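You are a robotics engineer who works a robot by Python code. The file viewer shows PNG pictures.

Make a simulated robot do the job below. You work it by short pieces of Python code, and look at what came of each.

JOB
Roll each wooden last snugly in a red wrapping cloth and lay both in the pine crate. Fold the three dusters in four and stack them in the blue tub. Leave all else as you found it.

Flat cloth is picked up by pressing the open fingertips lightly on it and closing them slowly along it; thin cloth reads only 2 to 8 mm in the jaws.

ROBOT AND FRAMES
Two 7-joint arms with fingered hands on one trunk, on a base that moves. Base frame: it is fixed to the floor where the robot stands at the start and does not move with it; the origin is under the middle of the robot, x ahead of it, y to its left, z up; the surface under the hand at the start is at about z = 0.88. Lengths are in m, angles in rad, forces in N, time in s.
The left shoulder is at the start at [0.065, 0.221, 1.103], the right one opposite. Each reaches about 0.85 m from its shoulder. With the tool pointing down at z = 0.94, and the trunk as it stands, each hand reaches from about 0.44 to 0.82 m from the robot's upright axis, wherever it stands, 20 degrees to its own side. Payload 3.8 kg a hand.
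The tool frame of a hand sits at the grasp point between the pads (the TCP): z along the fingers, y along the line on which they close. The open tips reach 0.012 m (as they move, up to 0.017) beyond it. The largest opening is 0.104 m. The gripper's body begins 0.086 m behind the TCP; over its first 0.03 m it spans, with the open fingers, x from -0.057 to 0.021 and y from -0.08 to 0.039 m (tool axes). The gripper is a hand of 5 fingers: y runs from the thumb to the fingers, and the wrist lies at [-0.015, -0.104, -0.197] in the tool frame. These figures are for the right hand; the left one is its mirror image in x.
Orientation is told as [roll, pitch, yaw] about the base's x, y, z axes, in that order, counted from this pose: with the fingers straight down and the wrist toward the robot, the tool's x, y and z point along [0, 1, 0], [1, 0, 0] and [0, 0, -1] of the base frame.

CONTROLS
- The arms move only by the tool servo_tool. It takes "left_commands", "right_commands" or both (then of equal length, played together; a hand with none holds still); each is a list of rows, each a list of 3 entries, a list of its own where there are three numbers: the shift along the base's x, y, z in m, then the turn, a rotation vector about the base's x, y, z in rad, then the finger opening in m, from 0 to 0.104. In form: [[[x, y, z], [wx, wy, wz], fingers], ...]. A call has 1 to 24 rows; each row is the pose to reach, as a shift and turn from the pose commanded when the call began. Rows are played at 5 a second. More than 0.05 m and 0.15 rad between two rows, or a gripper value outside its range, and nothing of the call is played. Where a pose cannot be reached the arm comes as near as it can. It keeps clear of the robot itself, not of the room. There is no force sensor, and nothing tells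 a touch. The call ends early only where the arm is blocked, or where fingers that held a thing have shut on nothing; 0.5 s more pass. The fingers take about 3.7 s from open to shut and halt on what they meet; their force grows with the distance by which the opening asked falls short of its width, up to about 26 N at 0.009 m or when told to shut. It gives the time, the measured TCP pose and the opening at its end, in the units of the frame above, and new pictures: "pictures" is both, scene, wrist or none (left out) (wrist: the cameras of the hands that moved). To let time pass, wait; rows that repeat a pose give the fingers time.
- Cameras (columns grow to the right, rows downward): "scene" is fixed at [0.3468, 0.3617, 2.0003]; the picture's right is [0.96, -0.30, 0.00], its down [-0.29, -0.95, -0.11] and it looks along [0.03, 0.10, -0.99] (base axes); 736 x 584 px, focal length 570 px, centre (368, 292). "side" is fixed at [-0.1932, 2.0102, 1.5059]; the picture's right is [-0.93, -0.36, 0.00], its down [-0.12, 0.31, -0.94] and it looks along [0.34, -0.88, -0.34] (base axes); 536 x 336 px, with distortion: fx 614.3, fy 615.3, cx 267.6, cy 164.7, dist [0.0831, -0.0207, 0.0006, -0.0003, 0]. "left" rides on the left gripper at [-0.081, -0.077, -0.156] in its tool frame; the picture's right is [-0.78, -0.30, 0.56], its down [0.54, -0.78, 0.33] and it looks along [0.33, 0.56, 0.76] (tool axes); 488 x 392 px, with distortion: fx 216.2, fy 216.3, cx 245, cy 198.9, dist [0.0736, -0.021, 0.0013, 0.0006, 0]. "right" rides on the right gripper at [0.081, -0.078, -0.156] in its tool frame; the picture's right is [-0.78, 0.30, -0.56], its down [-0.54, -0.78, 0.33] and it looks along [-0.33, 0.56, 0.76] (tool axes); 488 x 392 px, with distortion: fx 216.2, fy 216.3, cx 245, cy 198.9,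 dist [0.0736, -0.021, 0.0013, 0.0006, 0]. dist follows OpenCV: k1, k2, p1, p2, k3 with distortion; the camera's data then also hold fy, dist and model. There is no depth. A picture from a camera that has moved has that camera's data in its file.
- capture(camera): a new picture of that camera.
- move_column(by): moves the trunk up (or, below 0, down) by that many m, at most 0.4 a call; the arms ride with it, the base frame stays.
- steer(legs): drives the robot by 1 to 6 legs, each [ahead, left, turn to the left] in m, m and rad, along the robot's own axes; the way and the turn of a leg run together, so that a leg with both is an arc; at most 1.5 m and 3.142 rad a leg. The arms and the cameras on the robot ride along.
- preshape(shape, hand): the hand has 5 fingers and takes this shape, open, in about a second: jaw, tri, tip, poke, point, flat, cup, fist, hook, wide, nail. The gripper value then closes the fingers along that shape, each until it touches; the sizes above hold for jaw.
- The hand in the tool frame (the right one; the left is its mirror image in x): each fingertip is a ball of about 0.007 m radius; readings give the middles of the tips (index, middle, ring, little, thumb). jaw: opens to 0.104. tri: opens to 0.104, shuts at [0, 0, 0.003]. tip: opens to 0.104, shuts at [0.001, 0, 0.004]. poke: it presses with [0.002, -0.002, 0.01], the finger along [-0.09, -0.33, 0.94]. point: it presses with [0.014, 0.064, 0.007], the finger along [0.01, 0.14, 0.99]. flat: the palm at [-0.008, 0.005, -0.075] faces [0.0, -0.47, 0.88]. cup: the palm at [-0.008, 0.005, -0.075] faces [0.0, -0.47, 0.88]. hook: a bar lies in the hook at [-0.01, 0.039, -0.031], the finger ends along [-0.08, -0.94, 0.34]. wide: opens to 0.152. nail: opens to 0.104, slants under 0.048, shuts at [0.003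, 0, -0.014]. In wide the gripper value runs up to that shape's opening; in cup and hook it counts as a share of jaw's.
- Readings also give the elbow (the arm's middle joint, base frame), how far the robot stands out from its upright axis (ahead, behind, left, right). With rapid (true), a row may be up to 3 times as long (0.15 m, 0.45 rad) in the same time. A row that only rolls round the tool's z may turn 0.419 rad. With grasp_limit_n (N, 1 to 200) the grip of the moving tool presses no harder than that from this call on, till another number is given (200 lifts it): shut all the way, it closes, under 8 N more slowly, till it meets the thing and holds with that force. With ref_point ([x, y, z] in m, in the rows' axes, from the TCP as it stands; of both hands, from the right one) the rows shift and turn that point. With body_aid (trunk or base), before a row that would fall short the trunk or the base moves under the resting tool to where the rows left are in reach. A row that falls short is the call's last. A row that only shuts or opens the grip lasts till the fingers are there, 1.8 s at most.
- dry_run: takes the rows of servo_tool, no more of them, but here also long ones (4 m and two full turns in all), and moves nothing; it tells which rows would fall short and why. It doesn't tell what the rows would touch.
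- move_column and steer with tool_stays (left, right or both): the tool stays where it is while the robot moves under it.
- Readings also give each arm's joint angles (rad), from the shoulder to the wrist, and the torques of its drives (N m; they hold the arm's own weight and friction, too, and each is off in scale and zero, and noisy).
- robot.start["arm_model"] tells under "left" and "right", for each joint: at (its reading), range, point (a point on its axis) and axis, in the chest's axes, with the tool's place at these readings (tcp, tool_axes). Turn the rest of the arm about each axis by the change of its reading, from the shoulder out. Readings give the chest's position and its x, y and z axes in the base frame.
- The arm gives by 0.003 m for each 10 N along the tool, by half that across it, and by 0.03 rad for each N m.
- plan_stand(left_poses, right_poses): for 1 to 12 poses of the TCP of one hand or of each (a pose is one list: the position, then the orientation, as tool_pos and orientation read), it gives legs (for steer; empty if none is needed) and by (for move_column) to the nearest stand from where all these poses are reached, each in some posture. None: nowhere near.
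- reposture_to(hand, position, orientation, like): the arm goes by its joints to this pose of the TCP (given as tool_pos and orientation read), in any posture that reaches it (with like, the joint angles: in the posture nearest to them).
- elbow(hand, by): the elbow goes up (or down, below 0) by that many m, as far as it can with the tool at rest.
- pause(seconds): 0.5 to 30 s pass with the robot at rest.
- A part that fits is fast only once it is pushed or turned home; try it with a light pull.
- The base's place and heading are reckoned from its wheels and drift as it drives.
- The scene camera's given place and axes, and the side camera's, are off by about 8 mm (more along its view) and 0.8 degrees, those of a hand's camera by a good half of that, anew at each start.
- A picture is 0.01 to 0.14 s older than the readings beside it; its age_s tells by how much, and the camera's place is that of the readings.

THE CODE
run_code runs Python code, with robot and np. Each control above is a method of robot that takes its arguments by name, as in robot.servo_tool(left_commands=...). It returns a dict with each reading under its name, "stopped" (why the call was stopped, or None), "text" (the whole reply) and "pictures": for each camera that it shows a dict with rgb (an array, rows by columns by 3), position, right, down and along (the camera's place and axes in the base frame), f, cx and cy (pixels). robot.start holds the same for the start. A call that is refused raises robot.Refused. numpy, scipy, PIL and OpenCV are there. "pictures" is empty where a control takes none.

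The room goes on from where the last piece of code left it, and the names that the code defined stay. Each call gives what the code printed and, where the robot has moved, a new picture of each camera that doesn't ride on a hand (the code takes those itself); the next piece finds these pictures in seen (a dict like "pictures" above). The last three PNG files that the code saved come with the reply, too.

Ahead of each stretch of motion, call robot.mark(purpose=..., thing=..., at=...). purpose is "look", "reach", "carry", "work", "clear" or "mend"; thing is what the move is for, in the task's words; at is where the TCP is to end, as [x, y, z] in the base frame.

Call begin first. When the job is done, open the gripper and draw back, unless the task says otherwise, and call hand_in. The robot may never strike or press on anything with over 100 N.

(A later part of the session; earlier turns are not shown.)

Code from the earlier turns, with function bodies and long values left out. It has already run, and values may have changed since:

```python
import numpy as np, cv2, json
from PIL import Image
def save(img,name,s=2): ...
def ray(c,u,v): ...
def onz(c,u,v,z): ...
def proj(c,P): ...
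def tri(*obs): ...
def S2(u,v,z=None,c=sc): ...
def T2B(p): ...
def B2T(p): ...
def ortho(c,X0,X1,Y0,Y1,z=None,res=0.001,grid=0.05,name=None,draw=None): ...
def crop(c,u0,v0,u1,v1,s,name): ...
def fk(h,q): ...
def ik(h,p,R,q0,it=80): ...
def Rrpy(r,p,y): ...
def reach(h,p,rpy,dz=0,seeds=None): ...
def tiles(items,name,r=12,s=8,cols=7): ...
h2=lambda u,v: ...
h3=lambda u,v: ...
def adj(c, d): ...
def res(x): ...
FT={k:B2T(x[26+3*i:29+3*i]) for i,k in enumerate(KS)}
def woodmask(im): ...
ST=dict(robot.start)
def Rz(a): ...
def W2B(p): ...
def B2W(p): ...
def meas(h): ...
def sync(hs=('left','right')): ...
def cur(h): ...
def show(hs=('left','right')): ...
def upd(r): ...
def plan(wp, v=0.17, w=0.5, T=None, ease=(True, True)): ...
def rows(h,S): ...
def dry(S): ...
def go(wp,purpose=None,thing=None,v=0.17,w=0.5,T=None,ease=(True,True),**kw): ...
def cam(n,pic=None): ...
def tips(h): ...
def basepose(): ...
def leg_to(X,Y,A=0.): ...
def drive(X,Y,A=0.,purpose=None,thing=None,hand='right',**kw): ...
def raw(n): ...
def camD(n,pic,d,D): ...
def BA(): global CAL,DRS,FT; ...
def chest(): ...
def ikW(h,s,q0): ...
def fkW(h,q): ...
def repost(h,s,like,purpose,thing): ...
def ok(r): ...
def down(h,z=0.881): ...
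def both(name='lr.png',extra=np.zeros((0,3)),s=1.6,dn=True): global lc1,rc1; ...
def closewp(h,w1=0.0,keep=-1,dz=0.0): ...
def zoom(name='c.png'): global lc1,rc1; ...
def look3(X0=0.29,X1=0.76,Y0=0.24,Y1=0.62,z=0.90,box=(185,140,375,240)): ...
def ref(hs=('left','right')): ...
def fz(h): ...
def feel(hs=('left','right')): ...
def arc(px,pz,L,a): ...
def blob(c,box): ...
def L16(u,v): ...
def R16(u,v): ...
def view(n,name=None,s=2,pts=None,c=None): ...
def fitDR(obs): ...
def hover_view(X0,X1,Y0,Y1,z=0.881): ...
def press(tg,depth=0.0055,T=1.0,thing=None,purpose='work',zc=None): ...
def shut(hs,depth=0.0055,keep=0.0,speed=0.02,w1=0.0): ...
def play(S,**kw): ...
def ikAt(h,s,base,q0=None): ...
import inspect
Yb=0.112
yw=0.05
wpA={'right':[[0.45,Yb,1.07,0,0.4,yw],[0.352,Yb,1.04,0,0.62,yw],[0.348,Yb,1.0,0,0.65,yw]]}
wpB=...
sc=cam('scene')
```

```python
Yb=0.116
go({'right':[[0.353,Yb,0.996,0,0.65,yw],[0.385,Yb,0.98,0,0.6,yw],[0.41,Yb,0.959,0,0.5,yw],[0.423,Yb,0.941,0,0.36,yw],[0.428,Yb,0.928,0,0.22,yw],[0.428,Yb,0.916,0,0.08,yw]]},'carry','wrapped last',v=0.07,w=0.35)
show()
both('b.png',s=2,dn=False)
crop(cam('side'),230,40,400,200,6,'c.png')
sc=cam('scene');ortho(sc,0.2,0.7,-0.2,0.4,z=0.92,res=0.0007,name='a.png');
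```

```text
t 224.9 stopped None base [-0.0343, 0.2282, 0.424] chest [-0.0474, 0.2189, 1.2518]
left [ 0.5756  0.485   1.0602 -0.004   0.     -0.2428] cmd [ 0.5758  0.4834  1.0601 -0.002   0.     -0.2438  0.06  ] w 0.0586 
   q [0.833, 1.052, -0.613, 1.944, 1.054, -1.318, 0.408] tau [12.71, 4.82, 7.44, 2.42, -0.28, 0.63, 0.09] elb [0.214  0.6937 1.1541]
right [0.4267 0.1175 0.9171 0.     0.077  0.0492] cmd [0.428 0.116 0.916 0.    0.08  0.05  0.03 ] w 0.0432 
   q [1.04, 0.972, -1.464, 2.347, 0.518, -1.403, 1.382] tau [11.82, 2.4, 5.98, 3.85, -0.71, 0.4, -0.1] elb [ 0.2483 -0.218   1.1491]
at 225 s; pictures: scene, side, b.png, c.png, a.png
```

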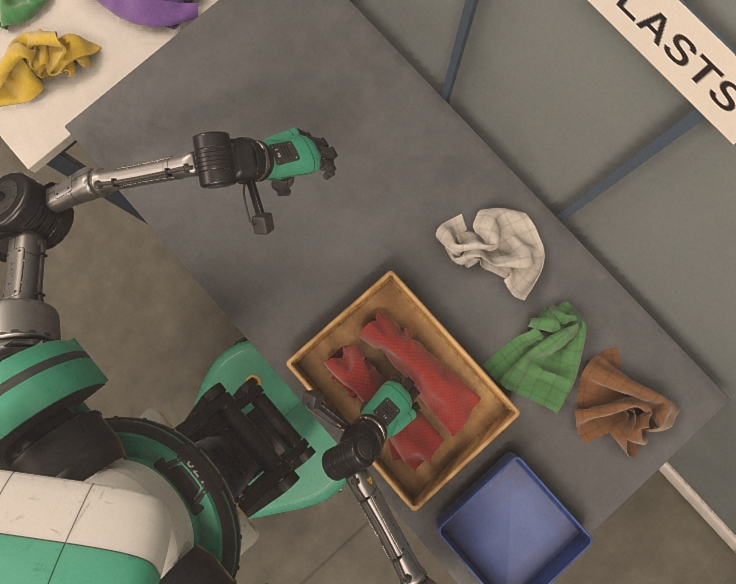

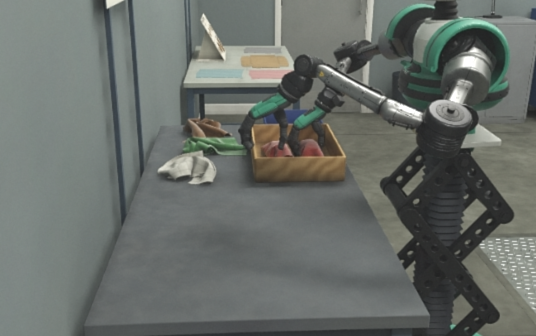

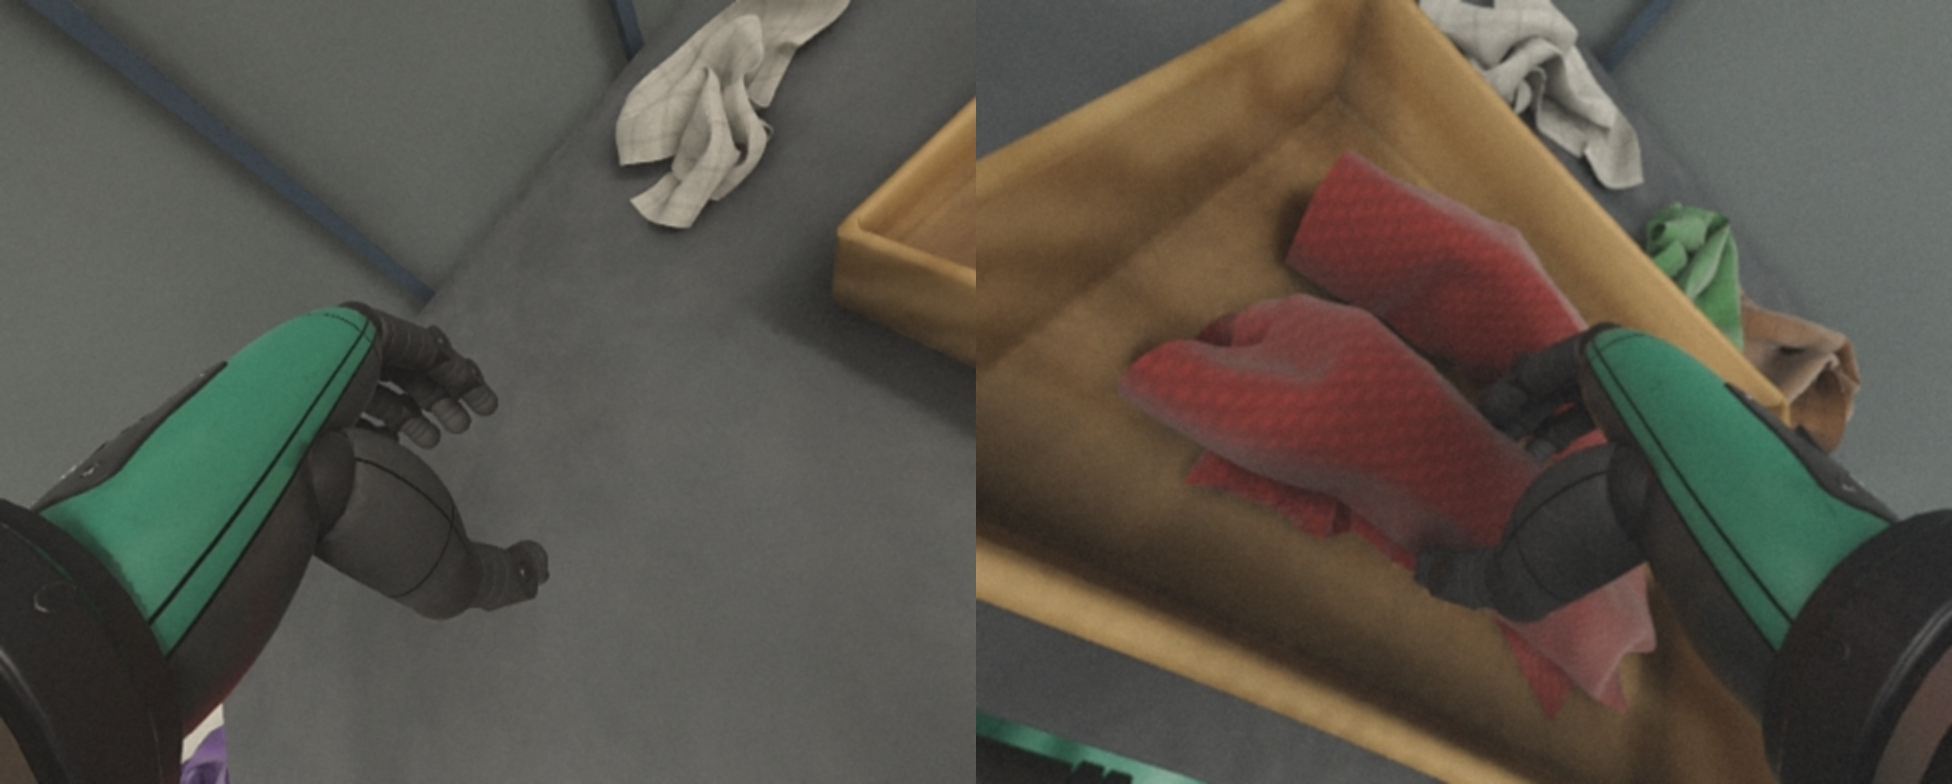

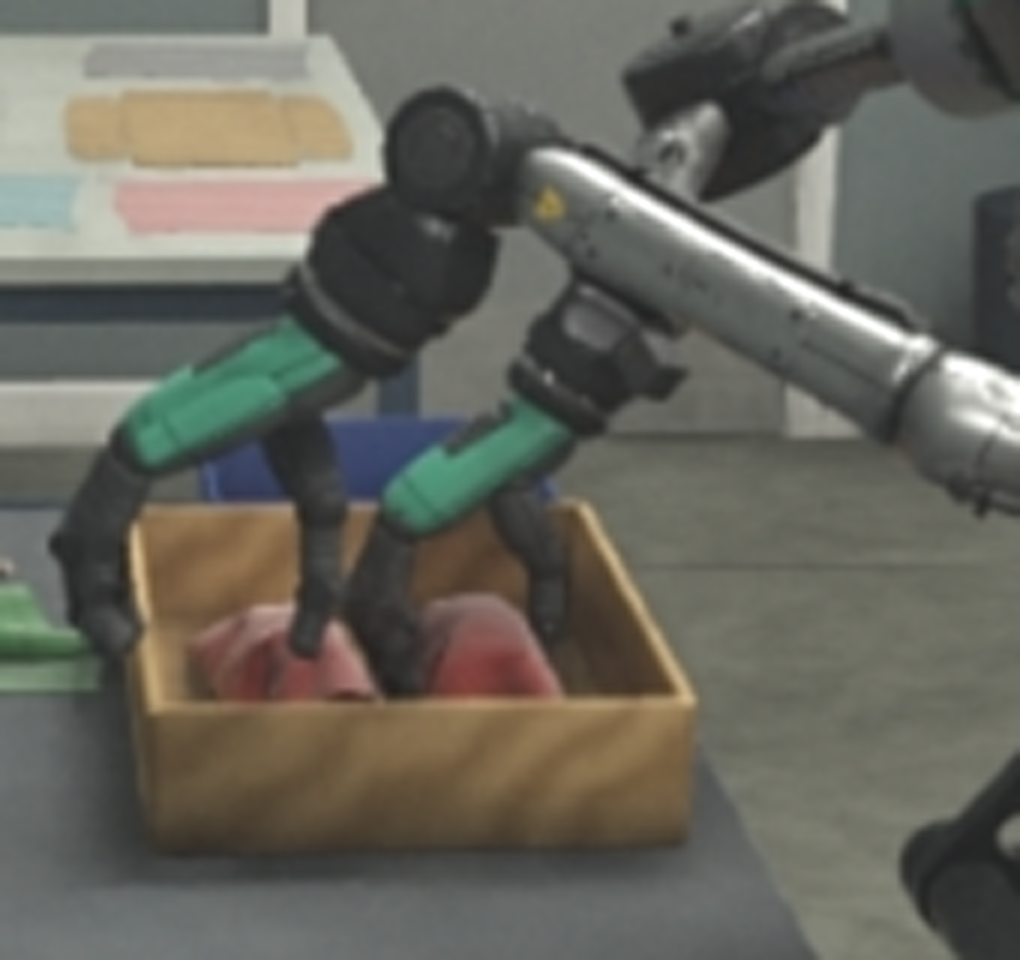

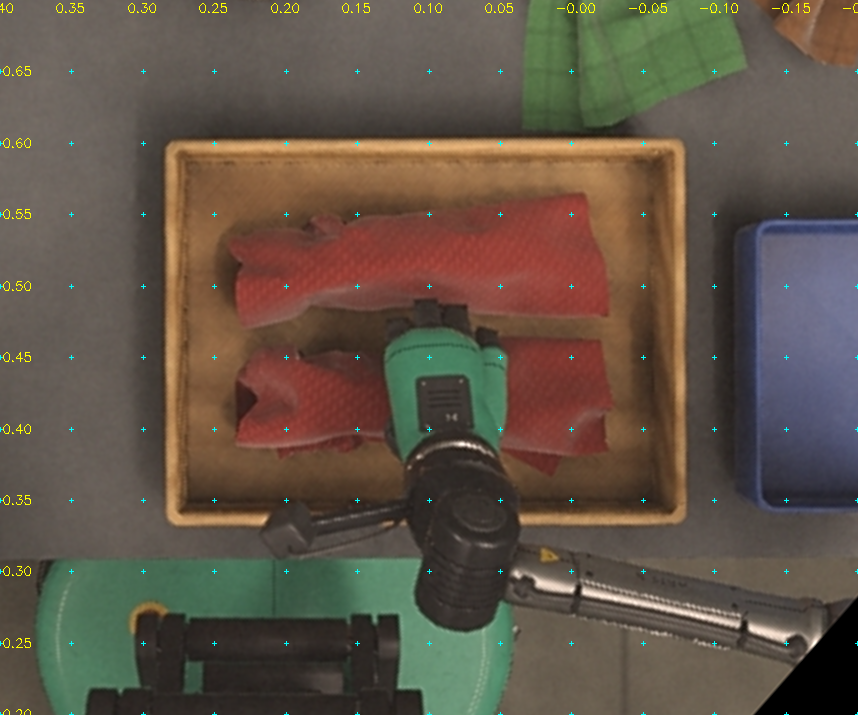

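```python
ok1=go({'right':[[0.425,Yb,0.916,0,0.08,yw,0.064]]},'clear','wrapped last',T=[1.2])
show()
if True:
    go({'right':[[0.425,Yb,0.94,0,0.08,yw,0.066],[0.428,Yb,0.99,0,0.06,yw,0.066]]},'clear','wrapped last',v=0.1,ease=(True,False))
    both('c.png',s=2,dn=False)
    go({'right':[[0.50,0.10,1.03,0,0.0,0.1,0.066],[0.675,0.045,1.01,0,-0.12,0.15,0.066]],
        'left':[[0.60,0.46,1.05,0,-0.03,-0.25,0.06],[0.69,0.35,1.0,0,-0.12,-0.25,0.06]]},'reach','white duster',ease=(False,True))
show()
both('b.png',s=2,dn=False)
sc=cam('scene');ortho(sc,0.3,0.95,-0.35,0.45,z=0.9,res=0.0007,name='a.png');
```

```text
t 227.3 stopped None base [-0.0343, 0.2282, 0.424] chest [-0.0475, 0.2189, 1.2518]
left [ 0.5756  0.485   1.0602 -0.002   0.     -0.2438] cmd [ 0.5758  0.4834  1.0601 -0.002   0.     -0.2438  0.06  ] w 0.0586 
   q [0.833, 1.052, -0.613, 1.944, 1.054, -1.318, 0.408] tau [12.7, 5.27, 7.52, 2.2, -0.22, 0.67, 0.06] elb [0.214  0.6937 1.1541]
right [0.4243 0.1174 0.9162 0.     0.079  0.0492] cmd [0.425 0.116 0.916 0.    0.08  0.05  0.064] w 0.0637 
   q [1.037, 0.974, -1.466, 2.353, 0.515, -1.407, 1.386] tau [11.18, 2.3, 5.6, 3.36, -0.72, 0.28, -0.1] elb [ 0.2474 -0.2176  1.1493]
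t 230.7 stopped None base [-0.0343, 0.2282, 0.424] chest [-0.0474, 0.2189, 1.2523]
left [ 0.6897  0.3518  0.9997 -0.001  -0.115  -0.2488] cmd [ 0.69  0.35  1.    0.   -0.12 -0.25  0.06] w 0.0586 
   q [0.976, 0.536, -0.838, 1.511, 0.665, -1.155, 0.456] tau [16.68, 1.28, 6.78, 4.55, -0.43, 0.76, 0.11] elb [0.3064 0.5799 1.109 ]
right [ 0.6753  0.0464  1.0104 -0.003  -0.122   0.1452] cmd [ 0.675  0.045  1.01   0.    -0.12   0.15   0.066] w 0.0651 
   q [1.269, 0.843, -1.272, 1.641, 0.848, -1.012, 0.749] tau [16.23, 2.54, 7.6, 2.38, -0.68, 0.94, -0.01] elb [ 0.2938 -0.1923  1.185 ]
at 231 s; pictures: scene, side, c.png, b.png, a.png
```

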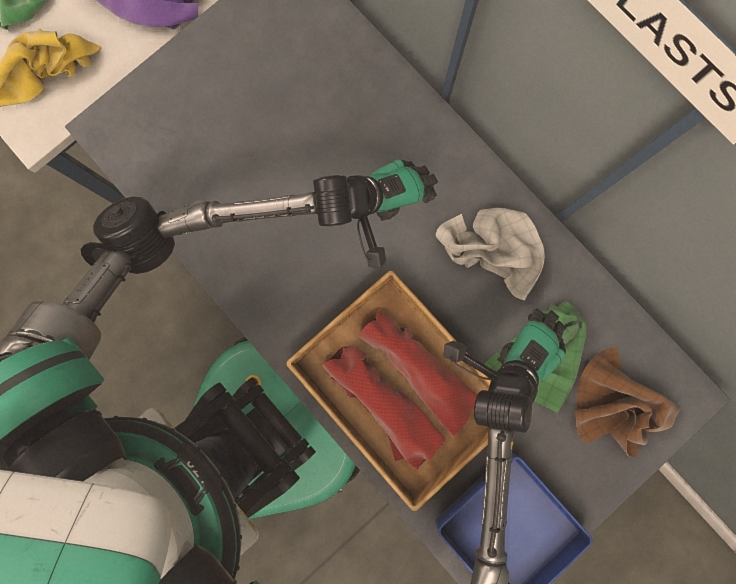

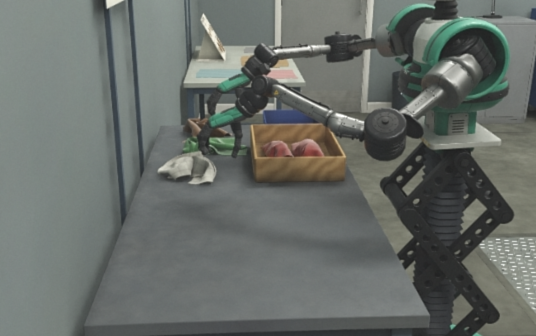

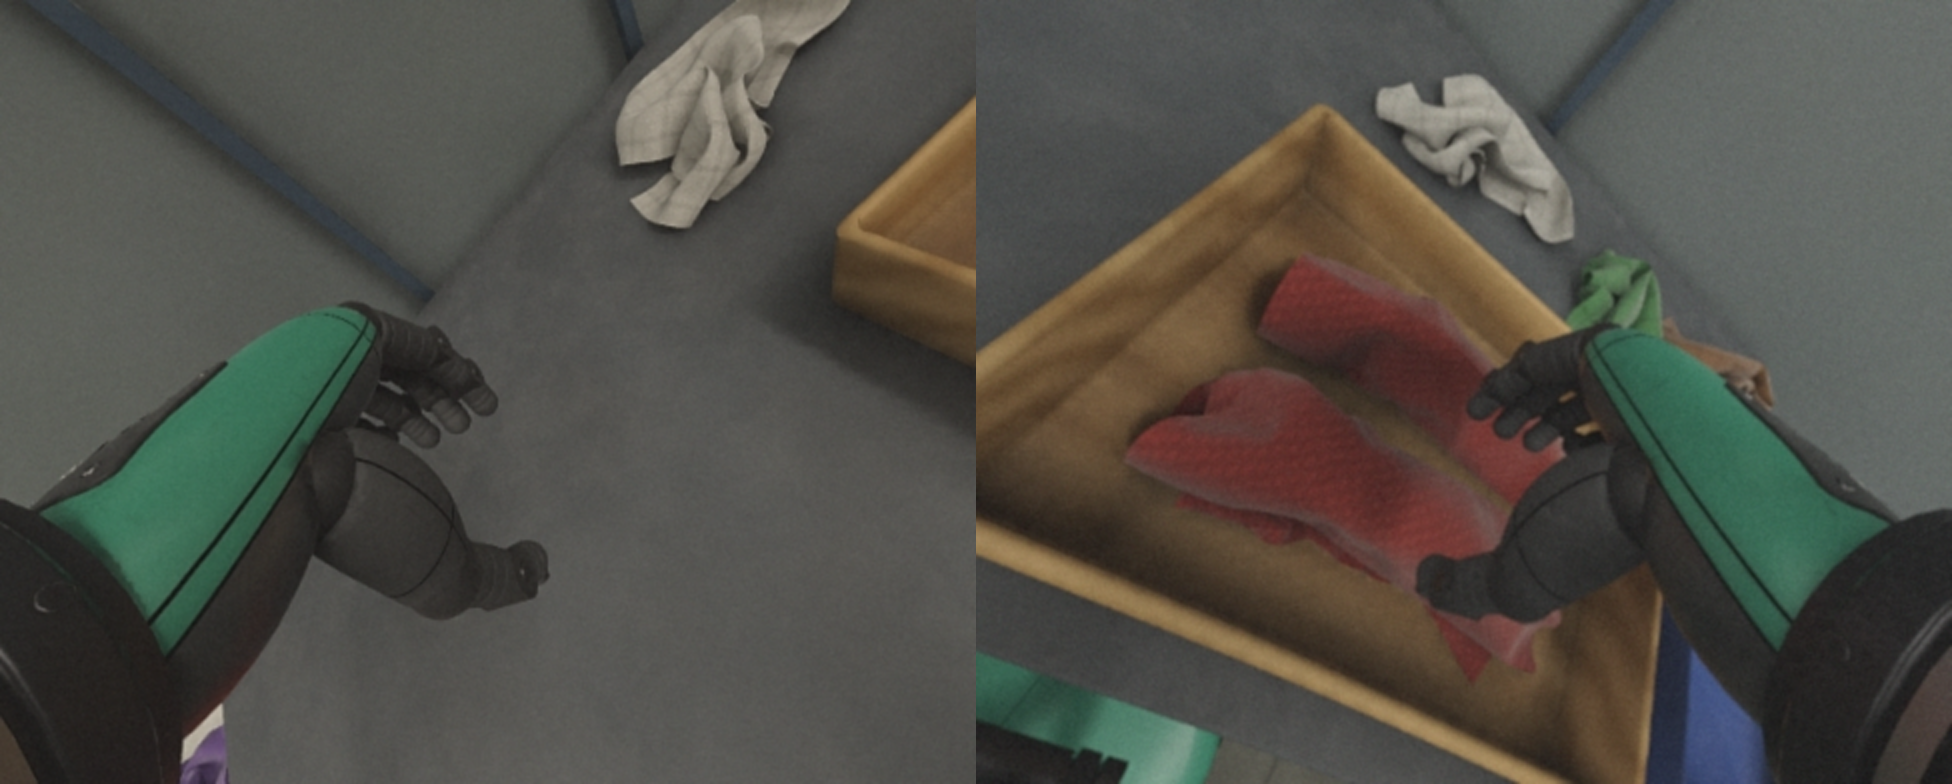

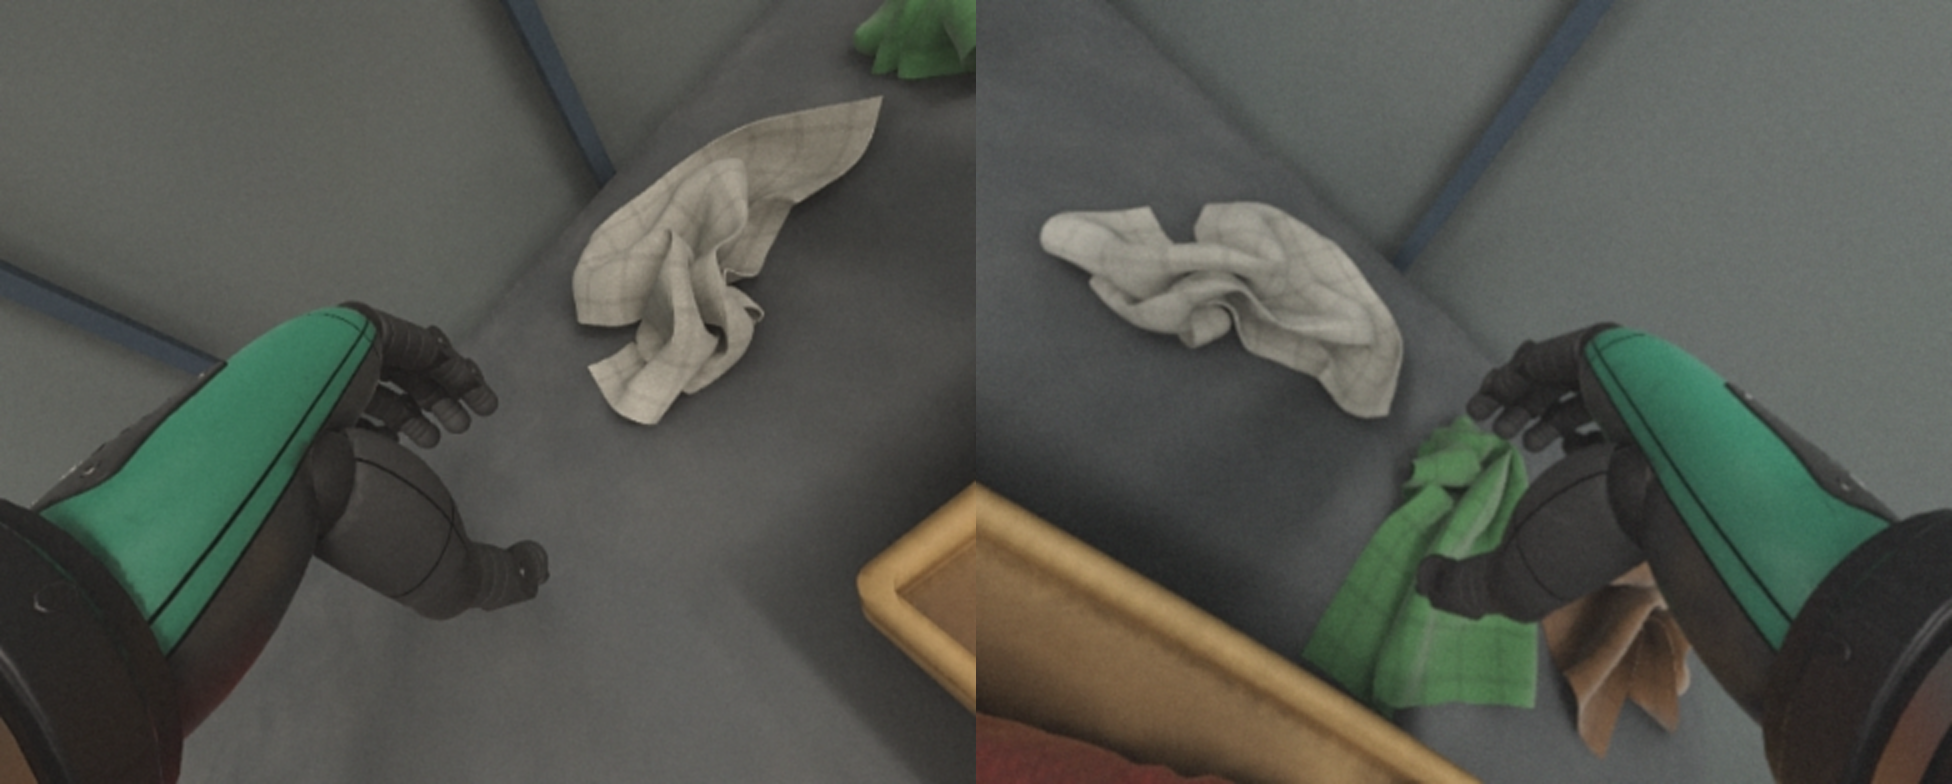

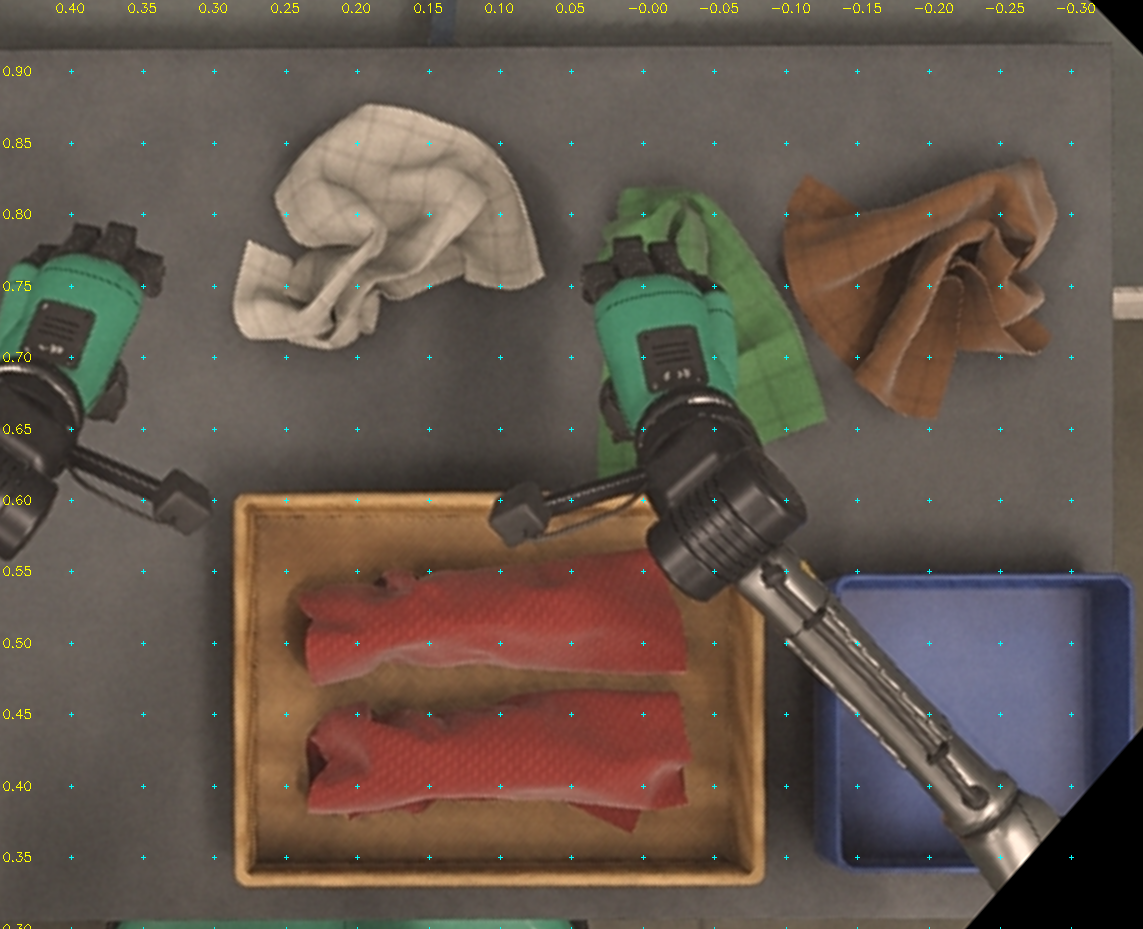

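```python
def avg(n,k=4):
    c=cam(n);a=np.asarray(c['rgb']).astype('f4')
    for i in range(k-1): a+=np.asarray(cam(n)['rgb'])
    c=dict(c);c['rgb']=(a/k).astype('u1');return c
def cropg(c,u0,v0,u1,v1,s,name=None,g=1.3,pts=None):
    im=cv2.resize(np.asarray(c['rgb'])[v0:v1,u0:u1],None,fx=s,fy=s,interpolation=cv2.INTER_LANCZOS4).astype('f4')
    im=np.clip((im+0.8*(im-cv2.GaussianBlur(im,(0,0),s*1.0)))*g,0,255).astype('u1')
    if pts is not None:
        for u in proj(c,T2B(np.array(pts))): cv2.drawMarker(im,(int((u[0]-u0+.5)*s),int((u[1]-v0+.5)*s)),(0,255,255),0,11,1)
    if name: Image.fromarray(im).save(name)
    return im
lc1=avg('left');rc1=avg('right');sc=avg('scene')
cropg(lc1,270,30,460,230,6,'a.png');cropg(rc1,20,85,230,225,6,'b.png');cropg(sc,425,195,555,310,9,'c.png',g=1.2);
```

```text
at 231 s; pictures: a.png, b.png, c.png
```

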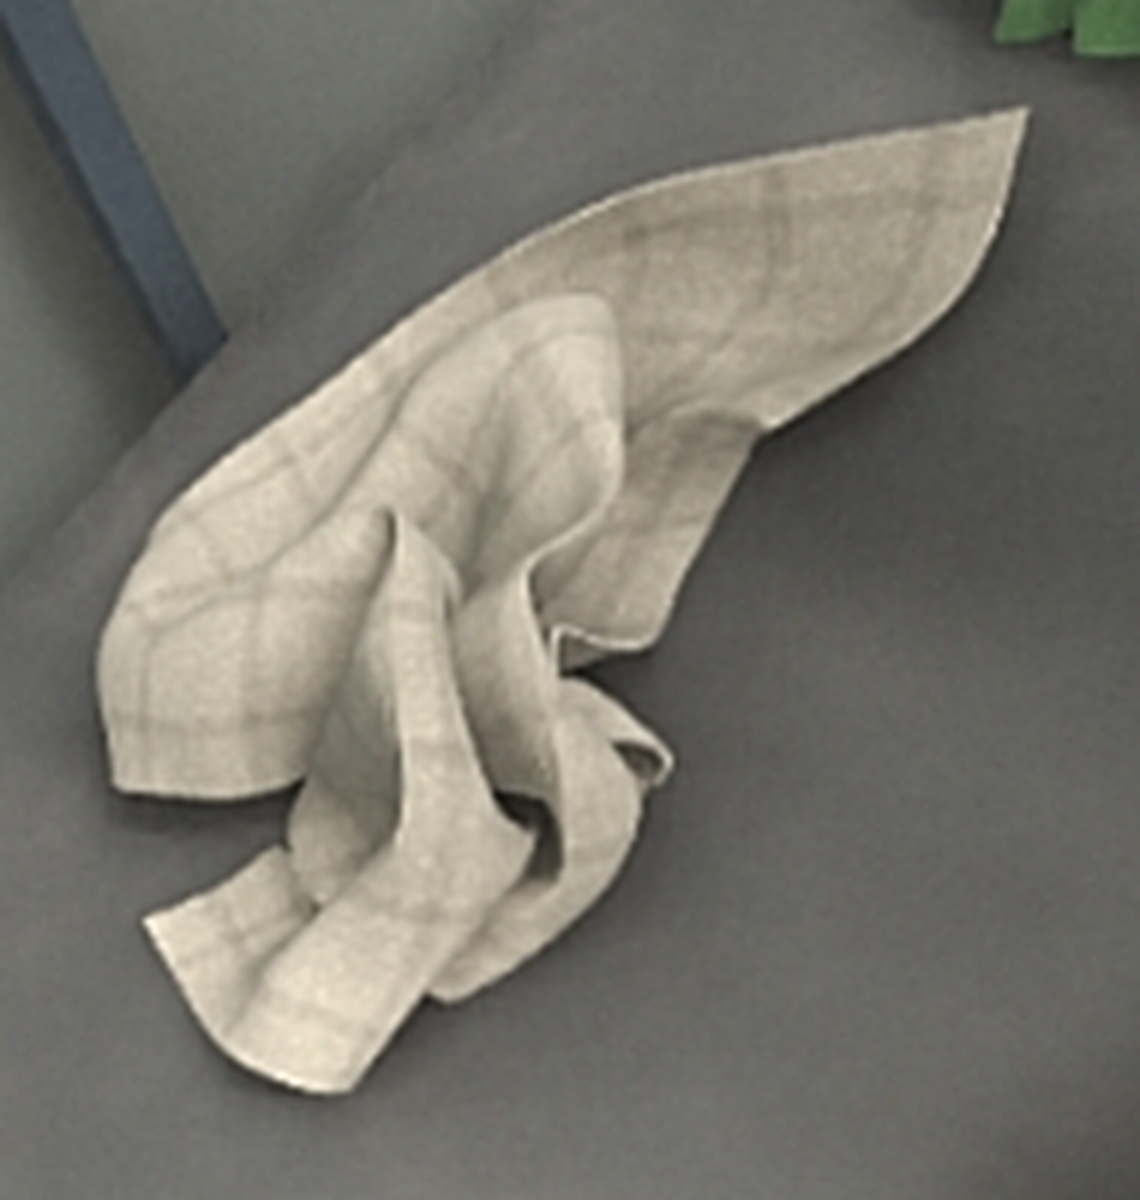

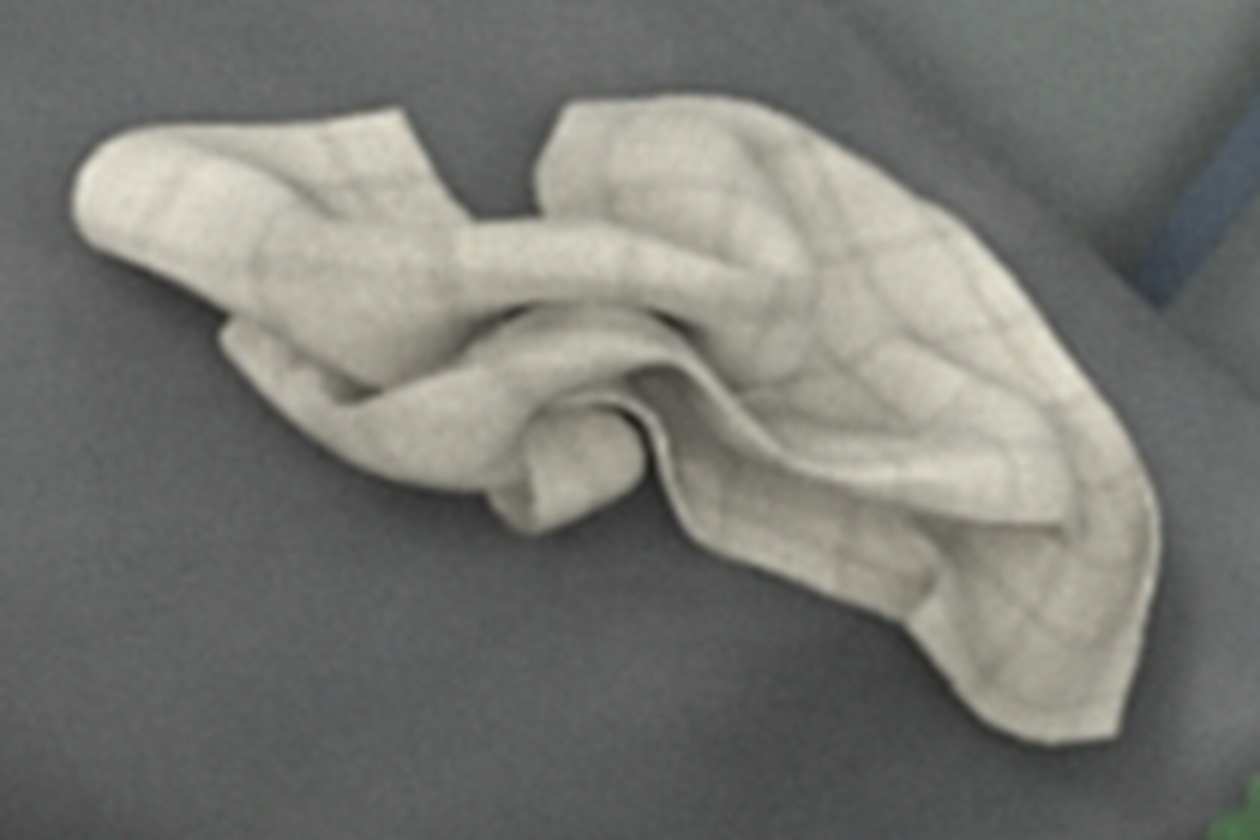

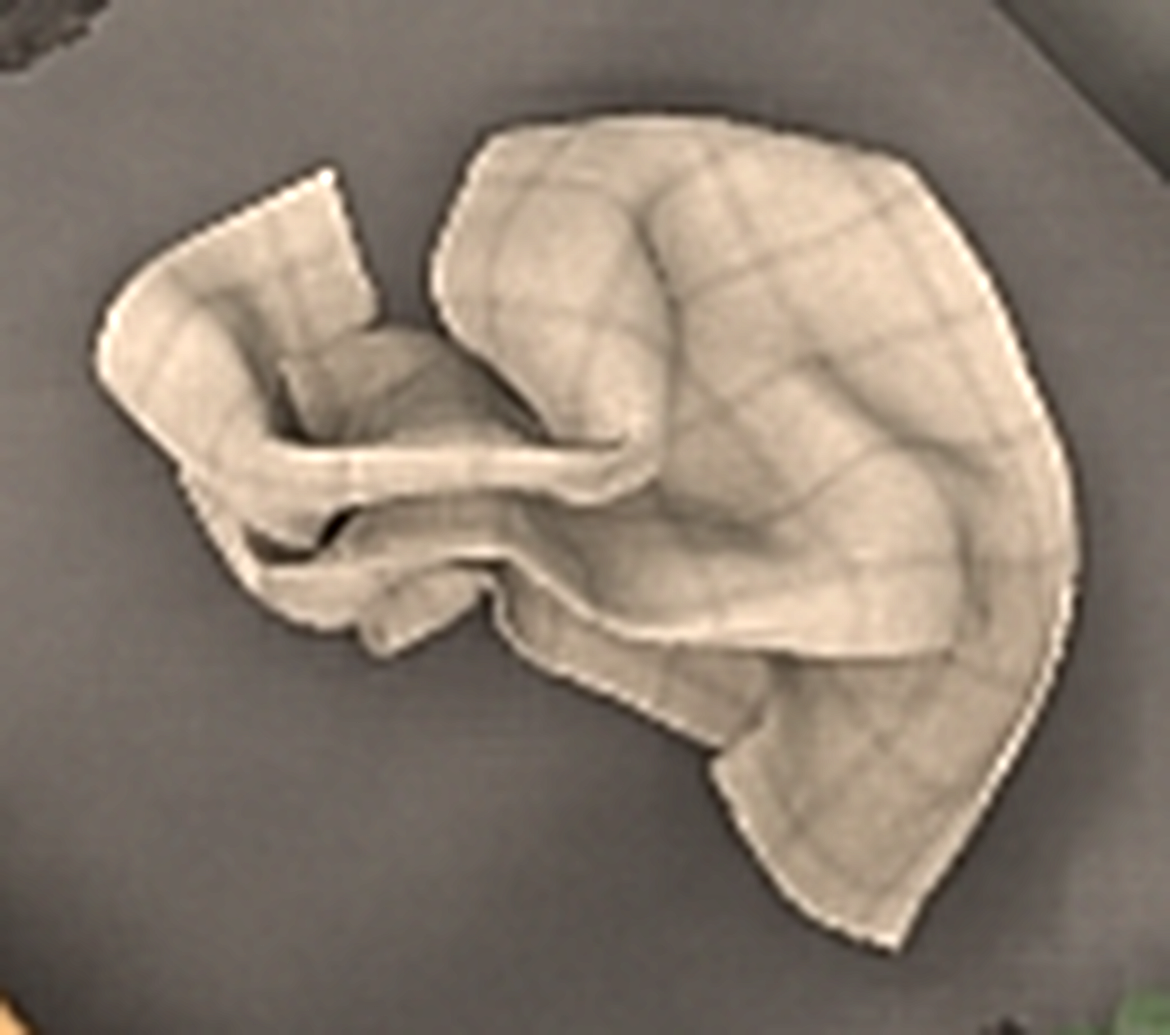

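```python
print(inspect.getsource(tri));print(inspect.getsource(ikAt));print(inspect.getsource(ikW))
def cp(u,v,u0,v0,s): return np.array([u0+u/s-0.5,v0+v/s-0.5])
def T3(*obs):
    A=np.zeros((3,3));b=np.zeros(3)
    for c,uv in obs:
        d=np.ravel(ray(c,uv));d=d/np.linalg.norm(d);M=np.eye(3)-np.outer(d,d);A+=M;b+=M@c['position']
    p=np.linalg.solve(A,b);return np.ravel(B2T(p)),[round(float(np.linalg.norm(proj(c,p[None])[0]-uv)),1) for c,uv in obs]
Lc=lambda u,v:(lc1,cp(u,v,270,30,6));Rc=lambda u,v:(rc1,cp(u,v,20,85,6));Sc=lambda u,v:(sc,cp(u,v,425,195,9))
print('W',T3(Lc(1028,107),Rc(1118,737),Sc(900,948)))
print('C2',T3(Lc(115,790),Rc(570,102),Sc(490,135)))
print('C1',T3(Lc(143,920),Rc(400,108),Sc(330,170)))
print('kink',T3(Lc(765,432),Rc(905,625),Sc(712,765)))
print('far',T3(Lc(160,520),Rc(945,210),Sc(910,165)))
print('peak',T3(Lc(392,510),Rc(810,270),Sc(640,445)))
print({k:v for k,v in robot.start.items() if 'chest' in k or 'stands' in k})
print({k:v for k,v in ST.items() if 'chest' in k or 'stand' in k})
for yw_,pt in((-0.3,0),(-0.6,0),(-0.3,-0.2)):
    r=dry(plan({'left':[[0.80,0.245,0.90,0,pt,yw_]]},v=0.2))
```

```text
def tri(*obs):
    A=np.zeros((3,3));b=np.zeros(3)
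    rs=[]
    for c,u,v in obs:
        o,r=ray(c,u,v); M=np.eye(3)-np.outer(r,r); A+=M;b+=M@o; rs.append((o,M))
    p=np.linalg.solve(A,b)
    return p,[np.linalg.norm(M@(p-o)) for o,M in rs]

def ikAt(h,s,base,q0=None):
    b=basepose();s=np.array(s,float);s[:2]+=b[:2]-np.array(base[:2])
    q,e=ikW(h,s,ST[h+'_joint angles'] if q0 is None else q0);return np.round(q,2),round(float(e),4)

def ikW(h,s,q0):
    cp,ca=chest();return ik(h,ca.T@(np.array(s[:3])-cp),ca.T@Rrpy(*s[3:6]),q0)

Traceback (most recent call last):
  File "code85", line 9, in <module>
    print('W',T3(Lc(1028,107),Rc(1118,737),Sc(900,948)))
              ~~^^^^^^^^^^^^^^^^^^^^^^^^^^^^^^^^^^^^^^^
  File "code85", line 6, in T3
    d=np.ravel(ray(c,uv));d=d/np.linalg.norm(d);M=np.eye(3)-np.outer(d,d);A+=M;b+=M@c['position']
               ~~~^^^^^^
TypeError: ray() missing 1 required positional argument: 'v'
at 231 s; pictures: none, as the robot has not moved
```

```python
def T3(*obs):
    p,e=tri(*[(c,uv[0],uv[1]) for c,uv in obs]);return np.ravel(B2T(p)).round(4),np.round(e,4)
print('W',T3(Lc(1028,107),Rc(1118,737),Sc(900,948)))
print('C2',T3(Lc(115,790),Rc(570,102),Sc(490,135)))
print('C1',T3(Lc(143,920),Rc(400,108),Sc(330,170)))
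print('kink',T3(Lc(765,432),Rc(905,625),Sc(712,765)))
print('far',T3(Lc(160,520),Rc(945,210),Sc(910,165)))
print('peak',T3(Lc(392,510),Rc(810,270),Sc(640,445)))
print({k:v for k,v in robot.start.items() if 'chest' in k or 'stands' in k})
print({k:v for k,v in ST.items() if 'chest' in k or 'stand' in k})
for yw_,pt in((-0.3,0),(-0.6,0),(-0.3,-0.2)):
    r=dry(plan({'left':[[0.80,0.245,0.90,0,pt,yw_]]},v=0.2))
```

```text
W (array([0.7581, 0.0718, 0.9062]), array([0.0034, 0.0024, 0.0029]))
C2 (array([0.8165, 0.2631, 0.8892]), array([0.0031, 0.0028, 0.0036]))
C1 (array([0.788 , 0.2813, 0.8802]), array([0.0031, 0.0011, 0.0034]))
kink (array([0.7609, 0.1266, 0.8841]), array([0.004 , 0.0024, 0.0034]))
far (array([0.8839, 0.1972, 0.8841]), array([0.0033, 0.003 , 0.0042]))
peak (array([0.7842, 0.1897, 0.9275]), array([0.0024, 0.002 , 0.0036]))
{'stands out': [0.5, 0.32, 0.57, 0.32], 'chest position': [0.0261, 0.0002, 1.1102], 'chest axes': [[0.9814, -0.0001, -0.192], [0.0, 1.0, -0.0001], [0.192, 0.0001, 0.9814]]}
{'stands out': [0.69, 0.38, 0.43, 0.5], 'chest position': [-0.0474, 0.2189, 1.2523], 'chest axes': [[0.9087, 0.4147, -0.0485], [-0.4152, 0.9097, 0.0], [0.0441, 0.0202, 0.9988]]}
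DRY 6 left hand would fall short: row 5, 6 (row 5: the arm is stretched; short by 0.02 m and 0.017 rad; the last pose is in reach with the trunk moved by -0.2 m; with body_aid the robot looks for a place from which the rows are in reach)
left fingertips at the last pose, as now bent (base frame): [[0.668, 0.545, 0.896], [0.666, 0.561, 0.896], [0.664, 0.578, 0.9], [0.665, 0.594, 0.912], [0.594, 0.541, 0.897]]
DRY 6 left hand would fall short: row 5, 6 (row 5: the arm is stretched; short by 0.028 m and 0.052 rad; the last pose is in reach with the trunk moved by -0.1 m; with body_aid the robot looks for a place from which the rows are in reach)
left fingertips at the last pose, as now bent (base frame): [[0.666, 0.534, 0.896], [0.669, 0.55, 0.896], [0.672, 0.567, 0.9], [0.678, 0.581, 0.912], [0.594, 0.552, 0.897]]
DRY 6 left hand would fall short: row 6 (row 6: the arm is stretched; short by 0.004 m and 0.0 rad; the last pose is in reach with the trunk moved by -0.15 m; with body_aid the robot looks for a place from which the rows are in reach)
left fingertips at the last pose, as now bent (base frame): [[0.668, 0.545, 0.903], [0.666, 0.561, 0.903], [0.663, 0.578, 0.907], [0.662, 0.593, 0.919], [0.595, 0.542, 0.889]]
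at 231 s; pictures: scene, side
```

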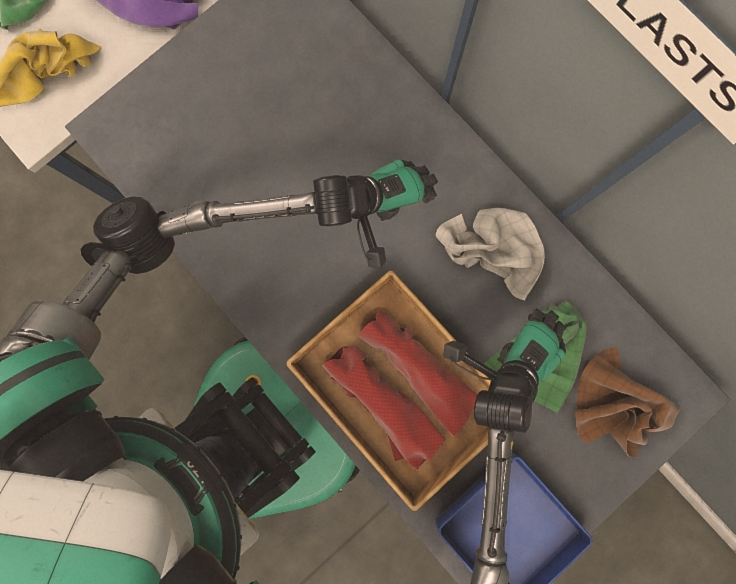

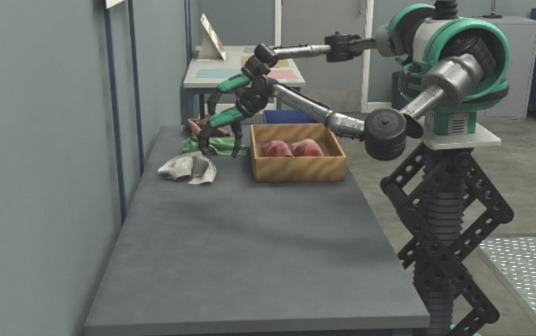

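```python
p0=robot.start['pictures'];print(p0.keys())
s0=dict(cam('side'));s0['rgb']=p0['side']['rgb'];c0=dict(cam('scene'));c0['rgb']=p0['scene']['rgb']
Image.fromarray(np.hstack([cropg(s0,300,60,536,336,4,g=1.6),cropg(cam('side'),300,60,536,336,4,g=1.6)])).save('a.png')
Image.fromarray(np.hstack([cropg(c0,130,330,430,584,3,g=1.6),cropg(cam('scene'),130,330,430,584,3,g=1.6)])).save('b.png')
```

```text
dict_keys(['scene', 'right', 'left', 'side'])
at 231 s; pictures: a.png, b.png
```

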